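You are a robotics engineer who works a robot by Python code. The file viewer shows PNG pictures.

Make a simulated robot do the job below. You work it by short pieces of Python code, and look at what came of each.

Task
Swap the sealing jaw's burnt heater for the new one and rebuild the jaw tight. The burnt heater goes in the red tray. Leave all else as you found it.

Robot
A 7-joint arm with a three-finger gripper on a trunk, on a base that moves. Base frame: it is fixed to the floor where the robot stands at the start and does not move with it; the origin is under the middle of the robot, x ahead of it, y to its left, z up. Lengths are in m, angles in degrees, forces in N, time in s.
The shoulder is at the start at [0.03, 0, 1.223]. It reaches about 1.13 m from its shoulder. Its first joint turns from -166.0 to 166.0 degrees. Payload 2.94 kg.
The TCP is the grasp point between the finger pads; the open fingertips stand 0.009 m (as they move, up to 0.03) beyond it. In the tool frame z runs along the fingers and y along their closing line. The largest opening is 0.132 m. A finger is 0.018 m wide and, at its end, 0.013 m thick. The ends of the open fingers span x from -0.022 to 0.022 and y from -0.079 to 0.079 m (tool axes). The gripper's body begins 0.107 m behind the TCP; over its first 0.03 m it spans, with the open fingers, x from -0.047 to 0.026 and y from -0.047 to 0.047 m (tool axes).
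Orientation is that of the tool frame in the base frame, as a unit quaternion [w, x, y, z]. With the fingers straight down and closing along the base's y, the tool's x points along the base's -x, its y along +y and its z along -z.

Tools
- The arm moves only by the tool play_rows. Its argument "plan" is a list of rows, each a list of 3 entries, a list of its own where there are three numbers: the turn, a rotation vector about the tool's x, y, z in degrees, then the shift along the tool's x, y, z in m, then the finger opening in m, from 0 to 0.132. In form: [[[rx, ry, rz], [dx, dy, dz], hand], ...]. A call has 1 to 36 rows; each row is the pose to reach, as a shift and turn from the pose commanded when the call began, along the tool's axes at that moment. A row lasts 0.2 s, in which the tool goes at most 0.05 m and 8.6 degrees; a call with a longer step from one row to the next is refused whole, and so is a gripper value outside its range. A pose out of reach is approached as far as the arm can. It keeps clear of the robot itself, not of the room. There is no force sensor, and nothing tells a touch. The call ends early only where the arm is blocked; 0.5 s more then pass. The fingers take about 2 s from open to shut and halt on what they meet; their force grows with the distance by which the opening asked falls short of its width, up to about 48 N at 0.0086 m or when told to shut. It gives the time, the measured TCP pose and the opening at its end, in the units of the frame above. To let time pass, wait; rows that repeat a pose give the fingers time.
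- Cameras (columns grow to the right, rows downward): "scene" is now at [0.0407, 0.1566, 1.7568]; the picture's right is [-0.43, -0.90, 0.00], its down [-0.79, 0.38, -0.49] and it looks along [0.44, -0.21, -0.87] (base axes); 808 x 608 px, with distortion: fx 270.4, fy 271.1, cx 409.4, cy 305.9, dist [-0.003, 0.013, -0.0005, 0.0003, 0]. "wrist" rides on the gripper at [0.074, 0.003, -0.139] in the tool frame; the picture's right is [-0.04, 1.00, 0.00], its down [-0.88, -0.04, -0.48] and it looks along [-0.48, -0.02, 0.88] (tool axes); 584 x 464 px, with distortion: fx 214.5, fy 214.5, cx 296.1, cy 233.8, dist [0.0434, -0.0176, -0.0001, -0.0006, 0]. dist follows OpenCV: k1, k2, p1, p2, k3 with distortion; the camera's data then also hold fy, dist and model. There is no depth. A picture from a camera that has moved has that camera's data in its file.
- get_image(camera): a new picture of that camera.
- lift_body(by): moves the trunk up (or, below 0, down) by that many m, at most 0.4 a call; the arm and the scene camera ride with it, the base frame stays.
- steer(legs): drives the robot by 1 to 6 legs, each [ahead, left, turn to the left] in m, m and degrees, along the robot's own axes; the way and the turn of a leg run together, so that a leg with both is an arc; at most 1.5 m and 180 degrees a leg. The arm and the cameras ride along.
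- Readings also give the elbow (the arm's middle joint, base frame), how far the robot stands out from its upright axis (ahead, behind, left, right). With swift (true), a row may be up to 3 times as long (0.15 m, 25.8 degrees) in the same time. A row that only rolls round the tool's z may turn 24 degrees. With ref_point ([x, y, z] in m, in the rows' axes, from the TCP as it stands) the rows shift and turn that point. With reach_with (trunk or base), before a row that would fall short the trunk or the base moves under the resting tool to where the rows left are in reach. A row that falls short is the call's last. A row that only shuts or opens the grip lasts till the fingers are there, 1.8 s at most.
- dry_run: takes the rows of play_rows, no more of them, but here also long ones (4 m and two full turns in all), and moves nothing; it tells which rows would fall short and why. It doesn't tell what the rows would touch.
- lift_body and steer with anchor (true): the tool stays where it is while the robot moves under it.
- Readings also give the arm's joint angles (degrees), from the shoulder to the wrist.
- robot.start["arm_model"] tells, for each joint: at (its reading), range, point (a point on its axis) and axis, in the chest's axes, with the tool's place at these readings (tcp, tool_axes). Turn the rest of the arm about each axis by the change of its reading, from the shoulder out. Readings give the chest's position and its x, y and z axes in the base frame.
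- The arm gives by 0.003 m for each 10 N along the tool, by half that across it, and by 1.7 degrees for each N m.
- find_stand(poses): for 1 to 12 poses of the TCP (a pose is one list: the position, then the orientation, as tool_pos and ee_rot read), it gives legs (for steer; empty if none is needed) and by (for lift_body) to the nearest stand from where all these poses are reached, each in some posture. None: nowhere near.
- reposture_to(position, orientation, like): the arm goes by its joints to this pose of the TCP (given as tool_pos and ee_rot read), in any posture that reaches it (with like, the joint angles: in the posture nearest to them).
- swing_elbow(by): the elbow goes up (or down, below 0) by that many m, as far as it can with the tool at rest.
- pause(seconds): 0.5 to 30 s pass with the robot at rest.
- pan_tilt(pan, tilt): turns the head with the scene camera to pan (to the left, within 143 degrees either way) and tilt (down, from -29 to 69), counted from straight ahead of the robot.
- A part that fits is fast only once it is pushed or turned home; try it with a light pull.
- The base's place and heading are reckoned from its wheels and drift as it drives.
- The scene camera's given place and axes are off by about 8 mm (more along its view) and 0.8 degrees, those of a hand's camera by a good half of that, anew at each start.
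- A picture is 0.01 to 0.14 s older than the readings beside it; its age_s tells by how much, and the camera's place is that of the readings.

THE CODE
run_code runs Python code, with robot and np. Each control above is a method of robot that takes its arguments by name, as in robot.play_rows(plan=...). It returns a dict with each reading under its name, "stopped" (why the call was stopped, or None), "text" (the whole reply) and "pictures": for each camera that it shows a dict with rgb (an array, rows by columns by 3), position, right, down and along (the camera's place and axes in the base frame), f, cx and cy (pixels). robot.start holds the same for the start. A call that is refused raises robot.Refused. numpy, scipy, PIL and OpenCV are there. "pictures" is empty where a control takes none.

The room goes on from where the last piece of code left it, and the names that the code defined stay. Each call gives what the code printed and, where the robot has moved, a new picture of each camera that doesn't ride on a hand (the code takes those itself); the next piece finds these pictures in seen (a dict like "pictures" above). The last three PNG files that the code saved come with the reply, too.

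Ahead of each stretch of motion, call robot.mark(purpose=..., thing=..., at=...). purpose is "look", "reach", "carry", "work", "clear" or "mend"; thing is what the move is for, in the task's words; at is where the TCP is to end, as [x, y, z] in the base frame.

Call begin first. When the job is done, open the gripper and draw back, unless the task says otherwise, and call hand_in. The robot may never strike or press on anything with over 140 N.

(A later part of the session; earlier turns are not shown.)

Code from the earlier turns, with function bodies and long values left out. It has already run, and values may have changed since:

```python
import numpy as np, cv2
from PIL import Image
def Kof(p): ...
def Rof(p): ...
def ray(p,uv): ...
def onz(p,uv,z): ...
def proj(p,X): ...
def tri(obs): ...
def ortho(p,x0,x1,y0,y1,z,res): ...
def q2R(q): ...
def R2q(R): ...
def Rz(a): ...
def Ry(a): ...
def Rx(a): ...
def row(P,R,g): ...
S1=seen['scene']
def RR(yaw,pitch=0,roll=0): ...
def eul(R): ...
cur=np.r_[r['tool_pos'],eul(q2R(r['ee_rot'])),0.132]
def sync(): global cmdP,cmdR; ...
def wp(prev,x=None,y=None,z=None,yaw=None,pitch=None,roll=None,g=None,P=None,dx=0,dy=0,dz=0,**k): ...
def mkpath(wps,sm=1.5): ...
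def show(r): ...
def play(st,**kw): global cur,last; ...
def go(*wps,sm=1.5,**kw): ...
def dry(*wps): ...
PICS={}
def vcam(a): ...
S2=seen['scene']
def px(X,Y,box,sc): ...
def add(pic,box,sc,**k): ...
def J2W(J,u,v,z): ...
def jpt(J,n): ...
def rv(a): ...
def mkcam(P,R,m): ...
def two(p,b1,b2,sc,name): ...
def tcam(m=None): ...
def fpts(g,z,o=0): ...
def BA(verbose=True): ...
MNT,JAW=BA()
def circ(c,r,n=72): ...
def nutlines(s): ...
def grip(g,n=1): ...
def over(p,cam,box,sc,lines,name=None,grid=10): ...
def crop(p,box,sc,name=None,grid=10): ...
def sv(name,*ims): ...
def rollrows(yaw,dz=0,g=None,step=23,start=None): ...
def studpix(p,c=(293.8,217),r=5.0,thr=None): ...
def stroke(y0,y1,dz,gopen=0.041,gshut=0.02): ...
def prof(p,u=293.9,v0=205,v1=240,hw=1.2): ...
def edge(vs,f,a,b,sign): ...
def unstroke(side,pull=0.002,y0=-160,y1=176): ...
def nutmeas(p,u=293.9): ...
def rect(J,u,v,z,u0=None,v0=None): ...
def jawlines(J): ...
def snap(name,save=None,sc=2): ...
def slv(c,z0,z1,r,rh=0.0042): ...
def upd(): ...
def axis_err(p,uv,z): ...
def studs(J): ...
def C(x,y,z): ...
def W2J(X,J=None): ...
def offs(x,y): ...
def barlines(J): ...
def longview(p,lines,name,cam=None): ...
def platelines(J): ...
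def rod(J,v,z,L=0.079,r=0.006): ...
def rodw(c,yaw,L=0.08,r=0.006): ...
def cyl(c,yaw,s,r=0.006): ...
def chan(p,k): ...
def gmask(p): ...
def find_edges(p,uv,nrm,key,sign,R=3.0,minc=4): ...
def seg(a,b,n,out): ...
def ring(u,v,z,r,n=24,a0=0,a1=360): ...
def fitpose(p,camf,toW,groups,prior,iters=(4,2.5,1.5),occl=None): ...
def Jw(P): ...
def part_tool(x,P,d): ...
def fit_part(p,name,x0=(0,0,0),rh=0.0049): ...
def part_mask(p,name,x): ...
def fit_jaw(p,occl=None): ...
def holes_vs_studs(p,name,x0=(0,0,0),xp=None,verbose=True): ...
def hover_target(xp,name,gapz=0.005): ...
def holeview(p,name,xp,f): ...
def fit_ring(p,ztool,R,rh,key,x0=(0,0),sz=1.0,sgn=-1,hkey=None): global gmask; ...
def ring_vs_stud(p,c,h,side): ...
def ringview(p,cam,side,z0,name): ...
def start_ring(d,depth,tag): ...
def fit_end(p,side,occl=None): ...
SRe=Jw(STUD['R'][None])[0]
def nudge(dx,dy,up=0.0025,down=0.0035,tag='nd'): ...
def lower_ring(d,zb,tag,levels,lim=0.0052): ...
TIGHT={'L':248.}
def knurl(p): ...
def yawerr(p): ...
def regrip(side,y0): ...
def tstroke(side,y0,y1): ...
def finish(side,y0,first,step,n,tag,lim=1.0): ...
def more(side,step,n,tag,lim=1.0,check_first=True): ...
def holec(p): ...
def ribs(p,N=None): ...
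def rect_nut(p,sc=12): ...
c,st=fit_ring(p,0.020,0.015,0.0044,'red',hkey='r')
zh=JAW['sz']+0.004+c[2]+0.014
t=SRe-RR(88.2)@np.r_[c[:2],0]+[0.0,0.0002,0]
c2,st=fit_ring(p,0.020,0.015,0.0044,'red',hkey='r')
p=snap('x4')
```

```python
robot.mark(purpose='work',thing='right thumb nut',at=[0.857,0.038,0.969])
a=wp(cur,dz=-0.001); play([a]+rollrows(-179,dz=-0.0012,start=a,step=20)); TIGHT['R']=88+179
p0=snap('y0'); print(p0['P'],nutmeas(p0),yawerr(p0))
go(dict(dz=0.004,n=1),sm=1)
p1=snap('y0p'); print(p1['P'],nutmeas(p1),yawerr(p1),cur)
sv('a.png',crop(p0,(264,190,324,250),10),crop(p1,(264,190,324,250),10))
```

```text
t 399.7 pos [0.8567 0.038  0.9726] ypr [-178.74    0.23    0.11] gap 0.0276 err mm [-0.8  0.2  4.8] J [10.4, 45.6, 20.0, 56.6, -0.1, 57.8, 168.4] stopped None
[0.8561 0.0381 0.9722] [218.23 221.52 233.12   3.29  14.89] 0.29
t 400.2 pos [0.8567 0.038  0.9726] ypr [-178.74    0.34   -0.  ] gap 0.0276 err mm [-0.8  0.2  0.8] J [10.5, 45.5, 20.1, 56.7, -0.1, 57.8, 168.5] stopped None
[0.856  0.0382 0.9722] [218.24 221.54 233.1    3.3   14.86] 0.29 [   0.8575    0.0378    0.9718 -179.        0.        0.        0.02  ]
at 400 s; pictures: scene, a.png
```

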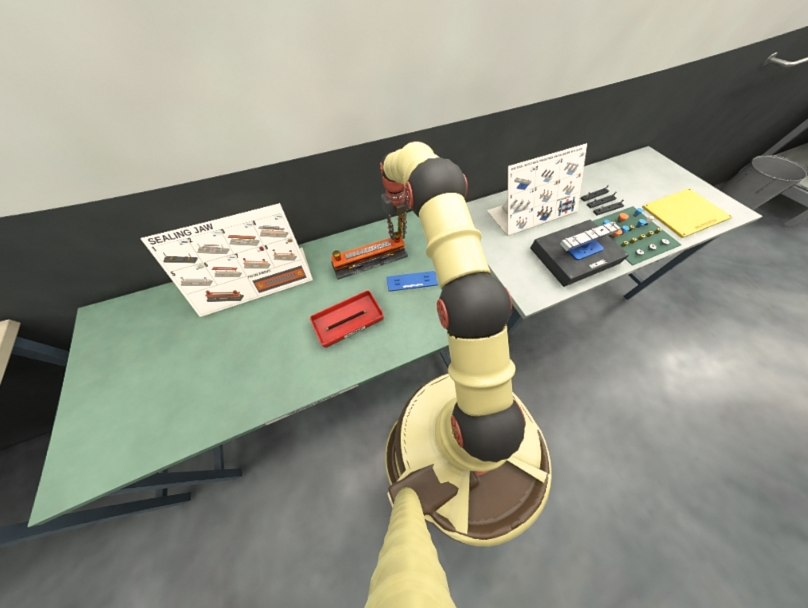

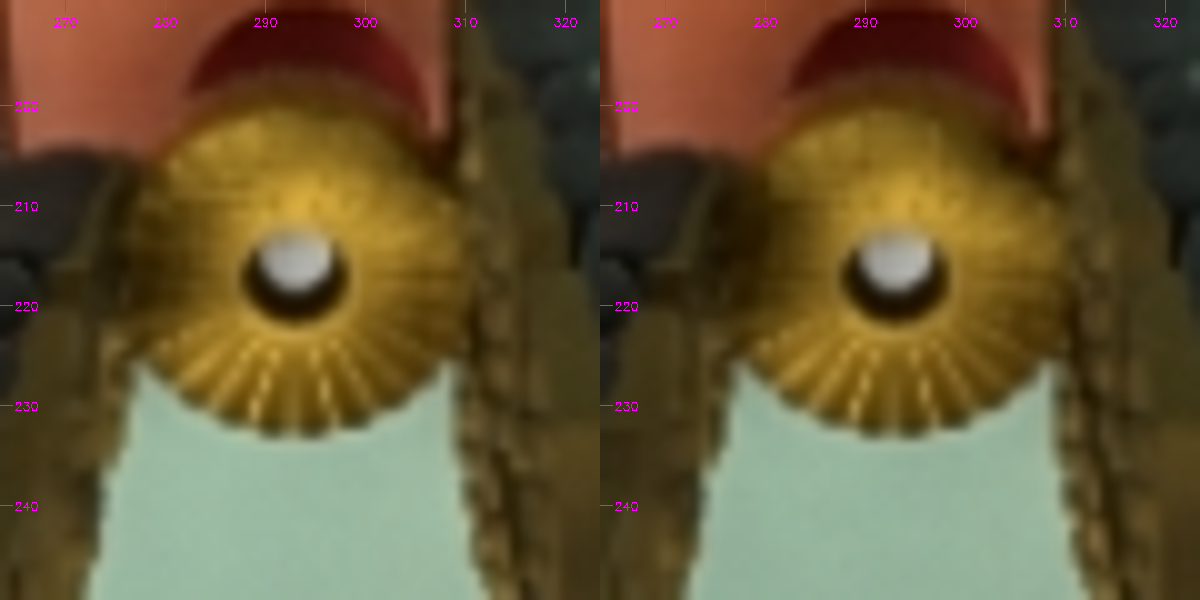

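```python
ims=[]
for k in range(3):
    tstroke('R',157,-179); p=snap('y%d'%(k+1)); print(TIGHT['R'],p['P'],nutmeas(p),'lag',yawerr(p)); ims.append(crop(p,(272,195,316,240),8))
    if yawerr(p)>0.8: break
sv('a.png',*ims)
```

```text
t 409.1 pos [0.8569 0.0396 0.9723] ypr [-178.85   -0.     -0.23] gap 0.0278 err mm [-0.6  1.8  2.8] J [10.5, 45.2, 20.1, 57.1, 0.4, 57.2, 168.1] stopped None
603 [0.8571 0.0393 0.9722] [220.15 222.81 234.38   2.66  14.23] lag 0.15
t 418.2 pos [0.8547 0.0384 0.9705] ypr [-178.97    0.12    0.11] gap 0.0278 err mm [-2.8  0.6  2.2] J [10.5, 45.4, 20.1, 57.2, 0.0, 57.1, 168.5] stopped None
939 [0.8558 0.0381 0.9695] [220.14 222.24 233.6    2.1   13.46] lag 0.03
t 427.2 pos [0.8581 0.0386 0.9678] ypr [-179.08    0.23   -0.12] gap 0.0278 err mm [0.6 0.8 0.6] J [10.5, 45.4, 20.1, 57.1, 0.2, 57.2, 168.6] stopped None
1275 [0.8572 0.0384 0.9678] [221.72 223.5  234.85   1.78  13.13] lag -0.09
at 427 s; pictures: scene, a.png
```

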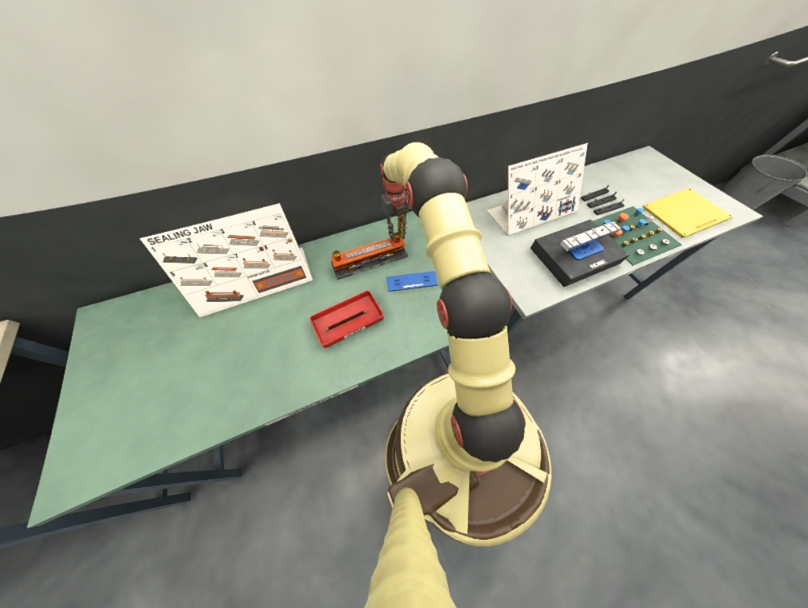

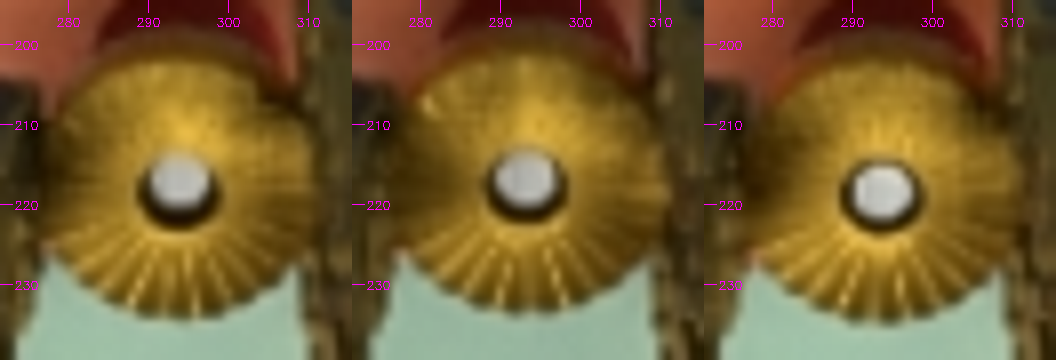

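```python
p=finish('R',157,150,30,5,'z',lim=0.55)
print(cur,TIGHT)
```

```text
t 434.4 pos [0.8579 0.0369 0.9673] ypr [ 6.88 -0.    0.  ] gap 0.0278 err mm [ 0.4 -0.9  0.6] J [10.5, 45.4, 20.1, 57.2, 0.1, 56.9, -17.4] stopped None
1425 yaw 7.0 lag -0.13 J7 -17.4 [221.11 222.27 233.98   1.16  12.87]
t 435.3 pos [0.8578 0.0366 0.9671] ypr [-22.48   0.16  -0.2 ] gap 0.0278 err mm [ 0.3 -1.2  0.4] J [10.5, 45.4, 20.1, 57.2, -0.2, 56.9, 12.2] stopped None
1455 yaw -23.0 lag 0.5 J7 12.2 [221.01 222.28 233.86   1.27  12.86]
t 436.7 pos [0.8547 0.039  0.9666] ypr [-52.82  -0.05  -0.15] gap 0.0278 err mm [-2.8  1.2 -0.1] J [10.5, 45.3, 20.2, 57.4, 0.1, 56.8, 42.3] stopped None
1485 yaw -53.0 lag 0.14 J7 42.3 [223.6  225.26 236.56   1.67  12.97]
t 437.7 pos [0.8572 0.0397 0.9673] ypr [-81.97  -0.56   0.12] gap 0.0278 err mm [-0.3  1.9  0.6] J [10.6, 45.4, 20.1, 57.2, 0.7, 57.0, 70.9] stopped None
1515 yaw -83.0 lag 1.09 J7 70.9 [216.41 225.6  238.13   9.19  21.72]
[  0.8575   0.0378   0.9667 -83.       0.       0.       0.02  ] {'L': 1546.0, 'R': 1515}
at 438 s; pictures: scene, a.png
```

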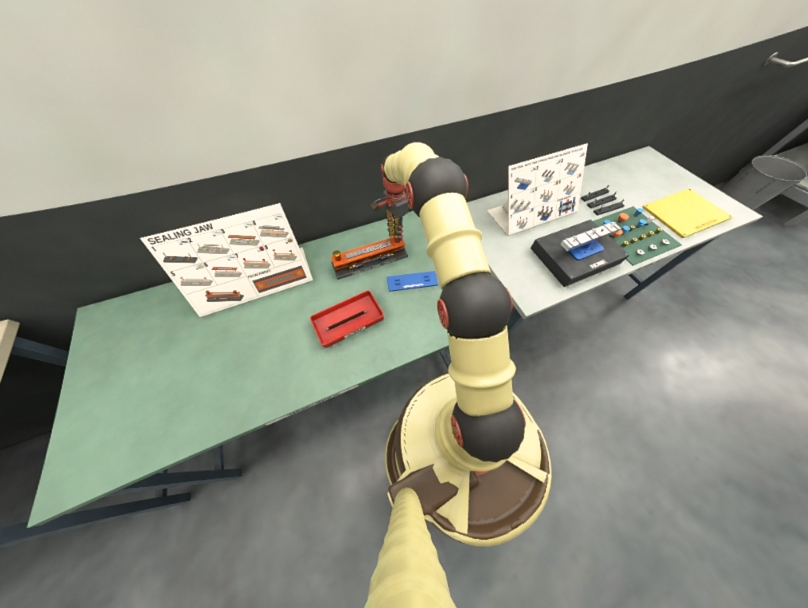

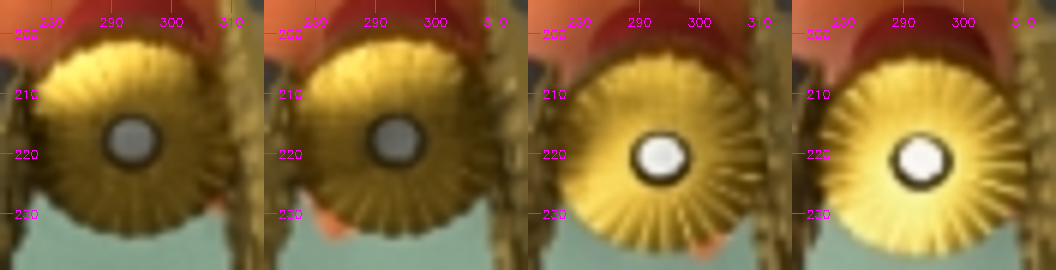

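```python
robot.mark(purpose='clear',thing='right thumb nut',at=[0.70,0.15,1.04])
grip(0.046)
go(dict(z=1.005,v=0.025),dict(P=C(0.70,0.15,1.04),yaw=-2,g=0.1,v=0.035))
p=snap('fin')
Image.fromarray(p['rgb']).resize((1460,1160),Image.BICUBIC).save('w.png')
s=robot.get_image(camera='scene')['pictures']['scene']
sv('a.png',crop(s,(130,190,460,360),4.5,grid=0))
```

```text
t 439.3 pos [0.8564 0.0379 0.9695] ypr [-82.78  -0.17  -0.15] gap 0.0458 err mm [-1.1  0.1  2.8] J [10.6, 45.5, 20.1, 57.1, 0.3, 57.1, 72.1] stopped None
t 443.2 pos [0.7011 0.1505 1.0383] ypr [-1.95 -0.    0.  ] gap 0.0996 err mm [0.1 1.3 0.4] J [2.5, 16.0, 29.8, 86.7, 0.0, 47.3, -0.5] stopped None
at 443 s; pictures: scene, w.png, a.png
```

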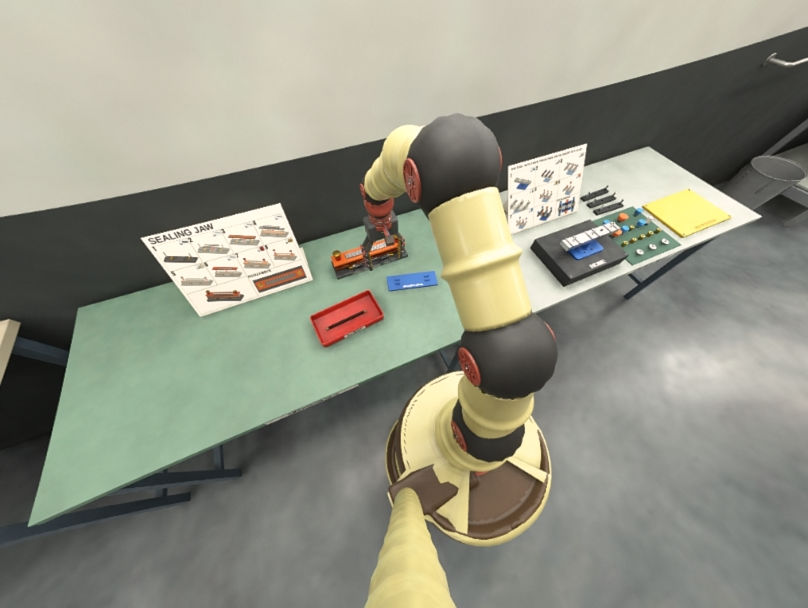

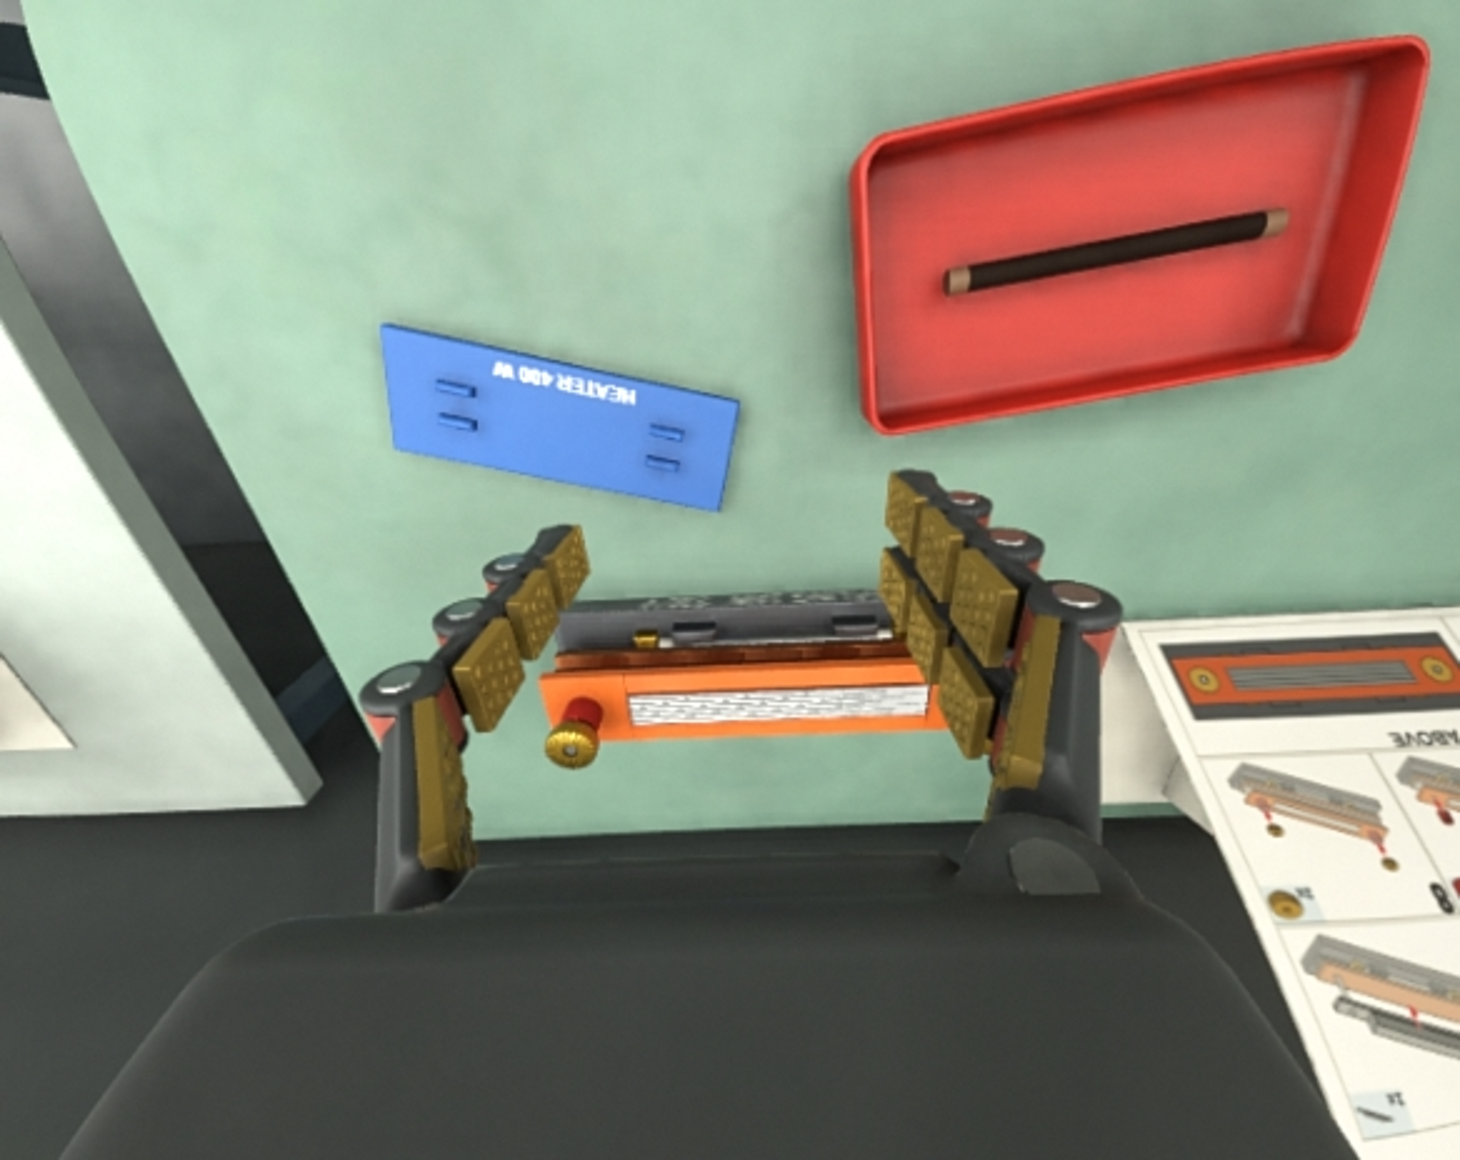

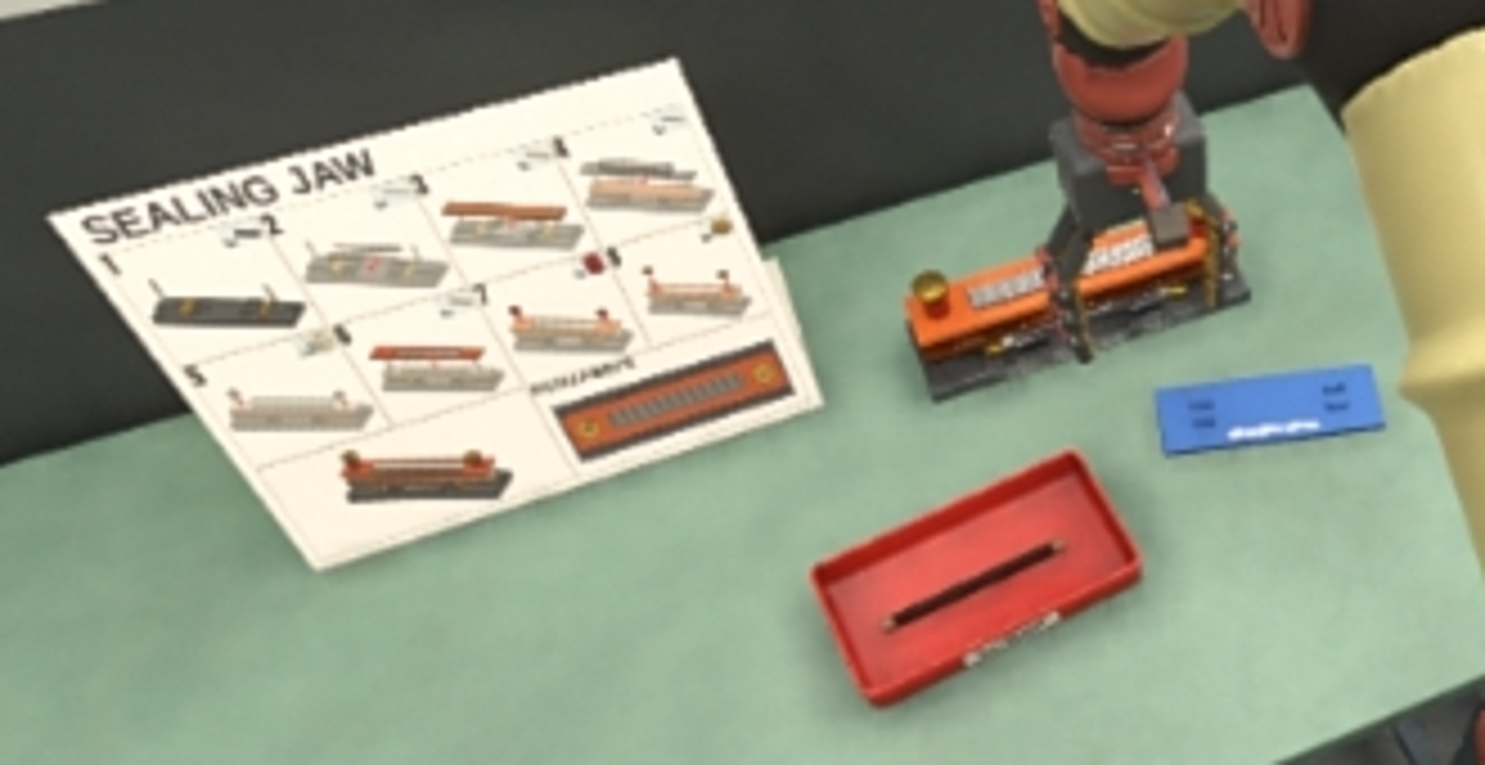

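```python
for n in ['S0','S1','S2']:
    v=globals()[n]
    if isinstance(v,dict) and 'rgb' in v: print(n,v['position'],v['along'])
print(s['position'],s['along'])
ref=S2 if isinstance(S2,dict) and 'rgb' in S2 else S1
Image.fromarray(np.vstack([crop(ref,(130,130,770,360),2.3,grid=0),crop(s,(130,130,770,360),2.3,grid=0)])).save('a.png')
```

```text
S0 [0.0407 0.1566 1.7568] [ 0.442  -0.2122 -0.8715]
S1 [0.1228 0.3323 1.7567] [ 0.442  -0.2122 -0.8716]
S2 [0.124  0.3394 1.756 ] [ 0.4413 -0.2159 -0.871 ]
[0.1244 0.3349 1.7528] [ 0.4411 -0.2137 -0.8717]
at 443 s; pictures: a.png
```

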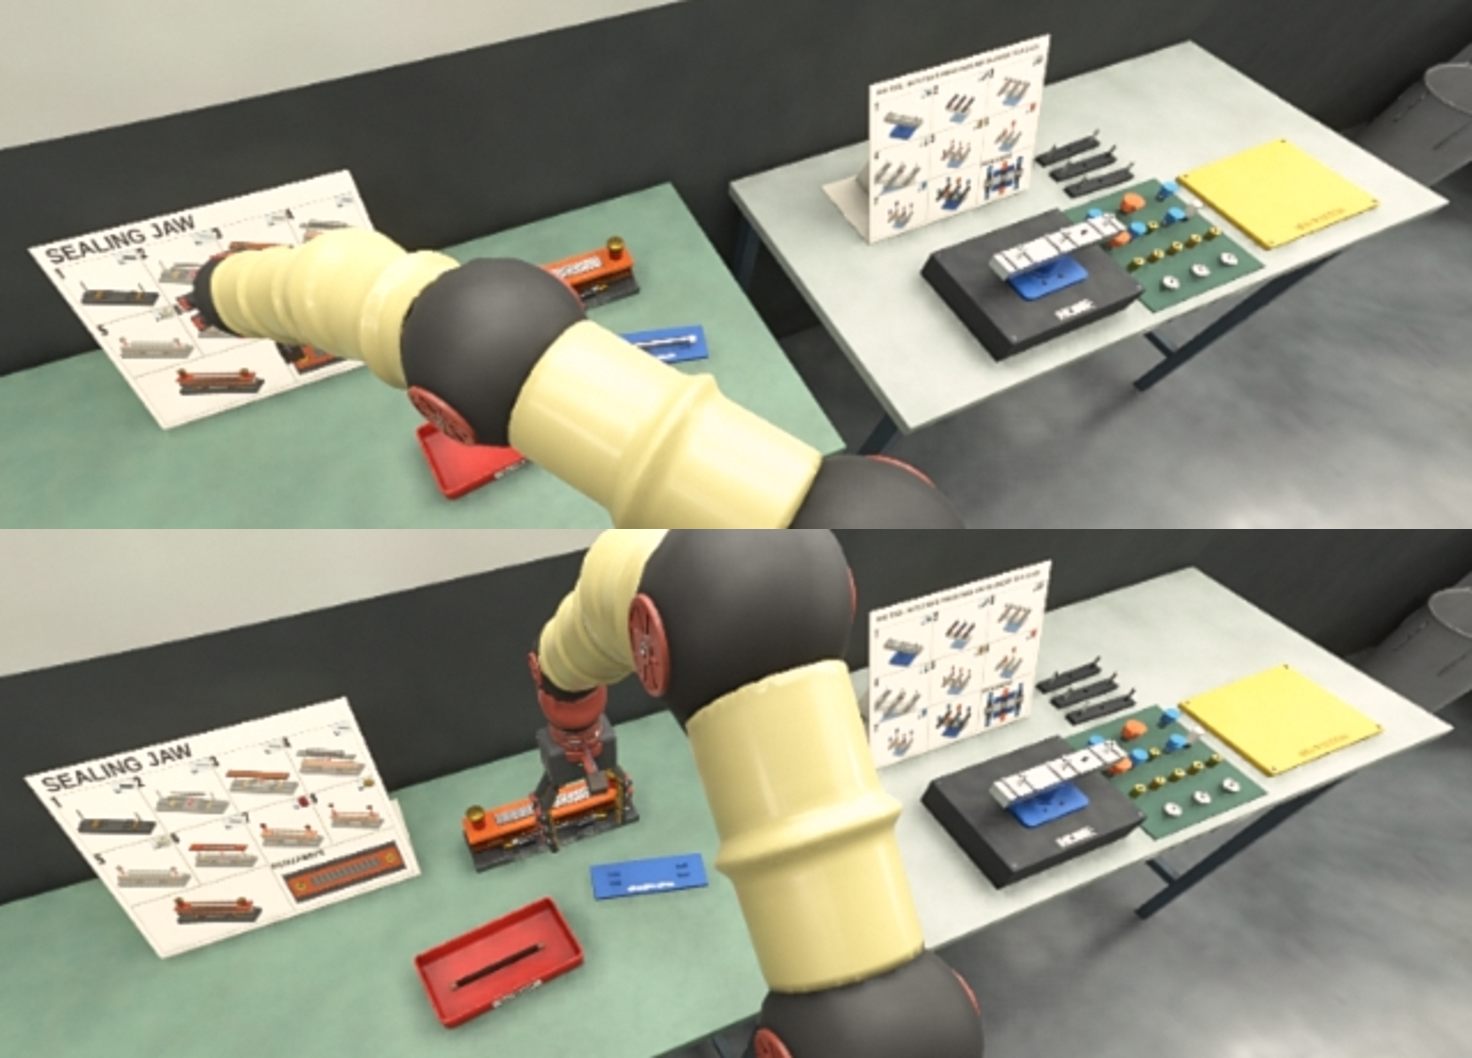

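Request:
hand_in()

```text
Handed in.
```

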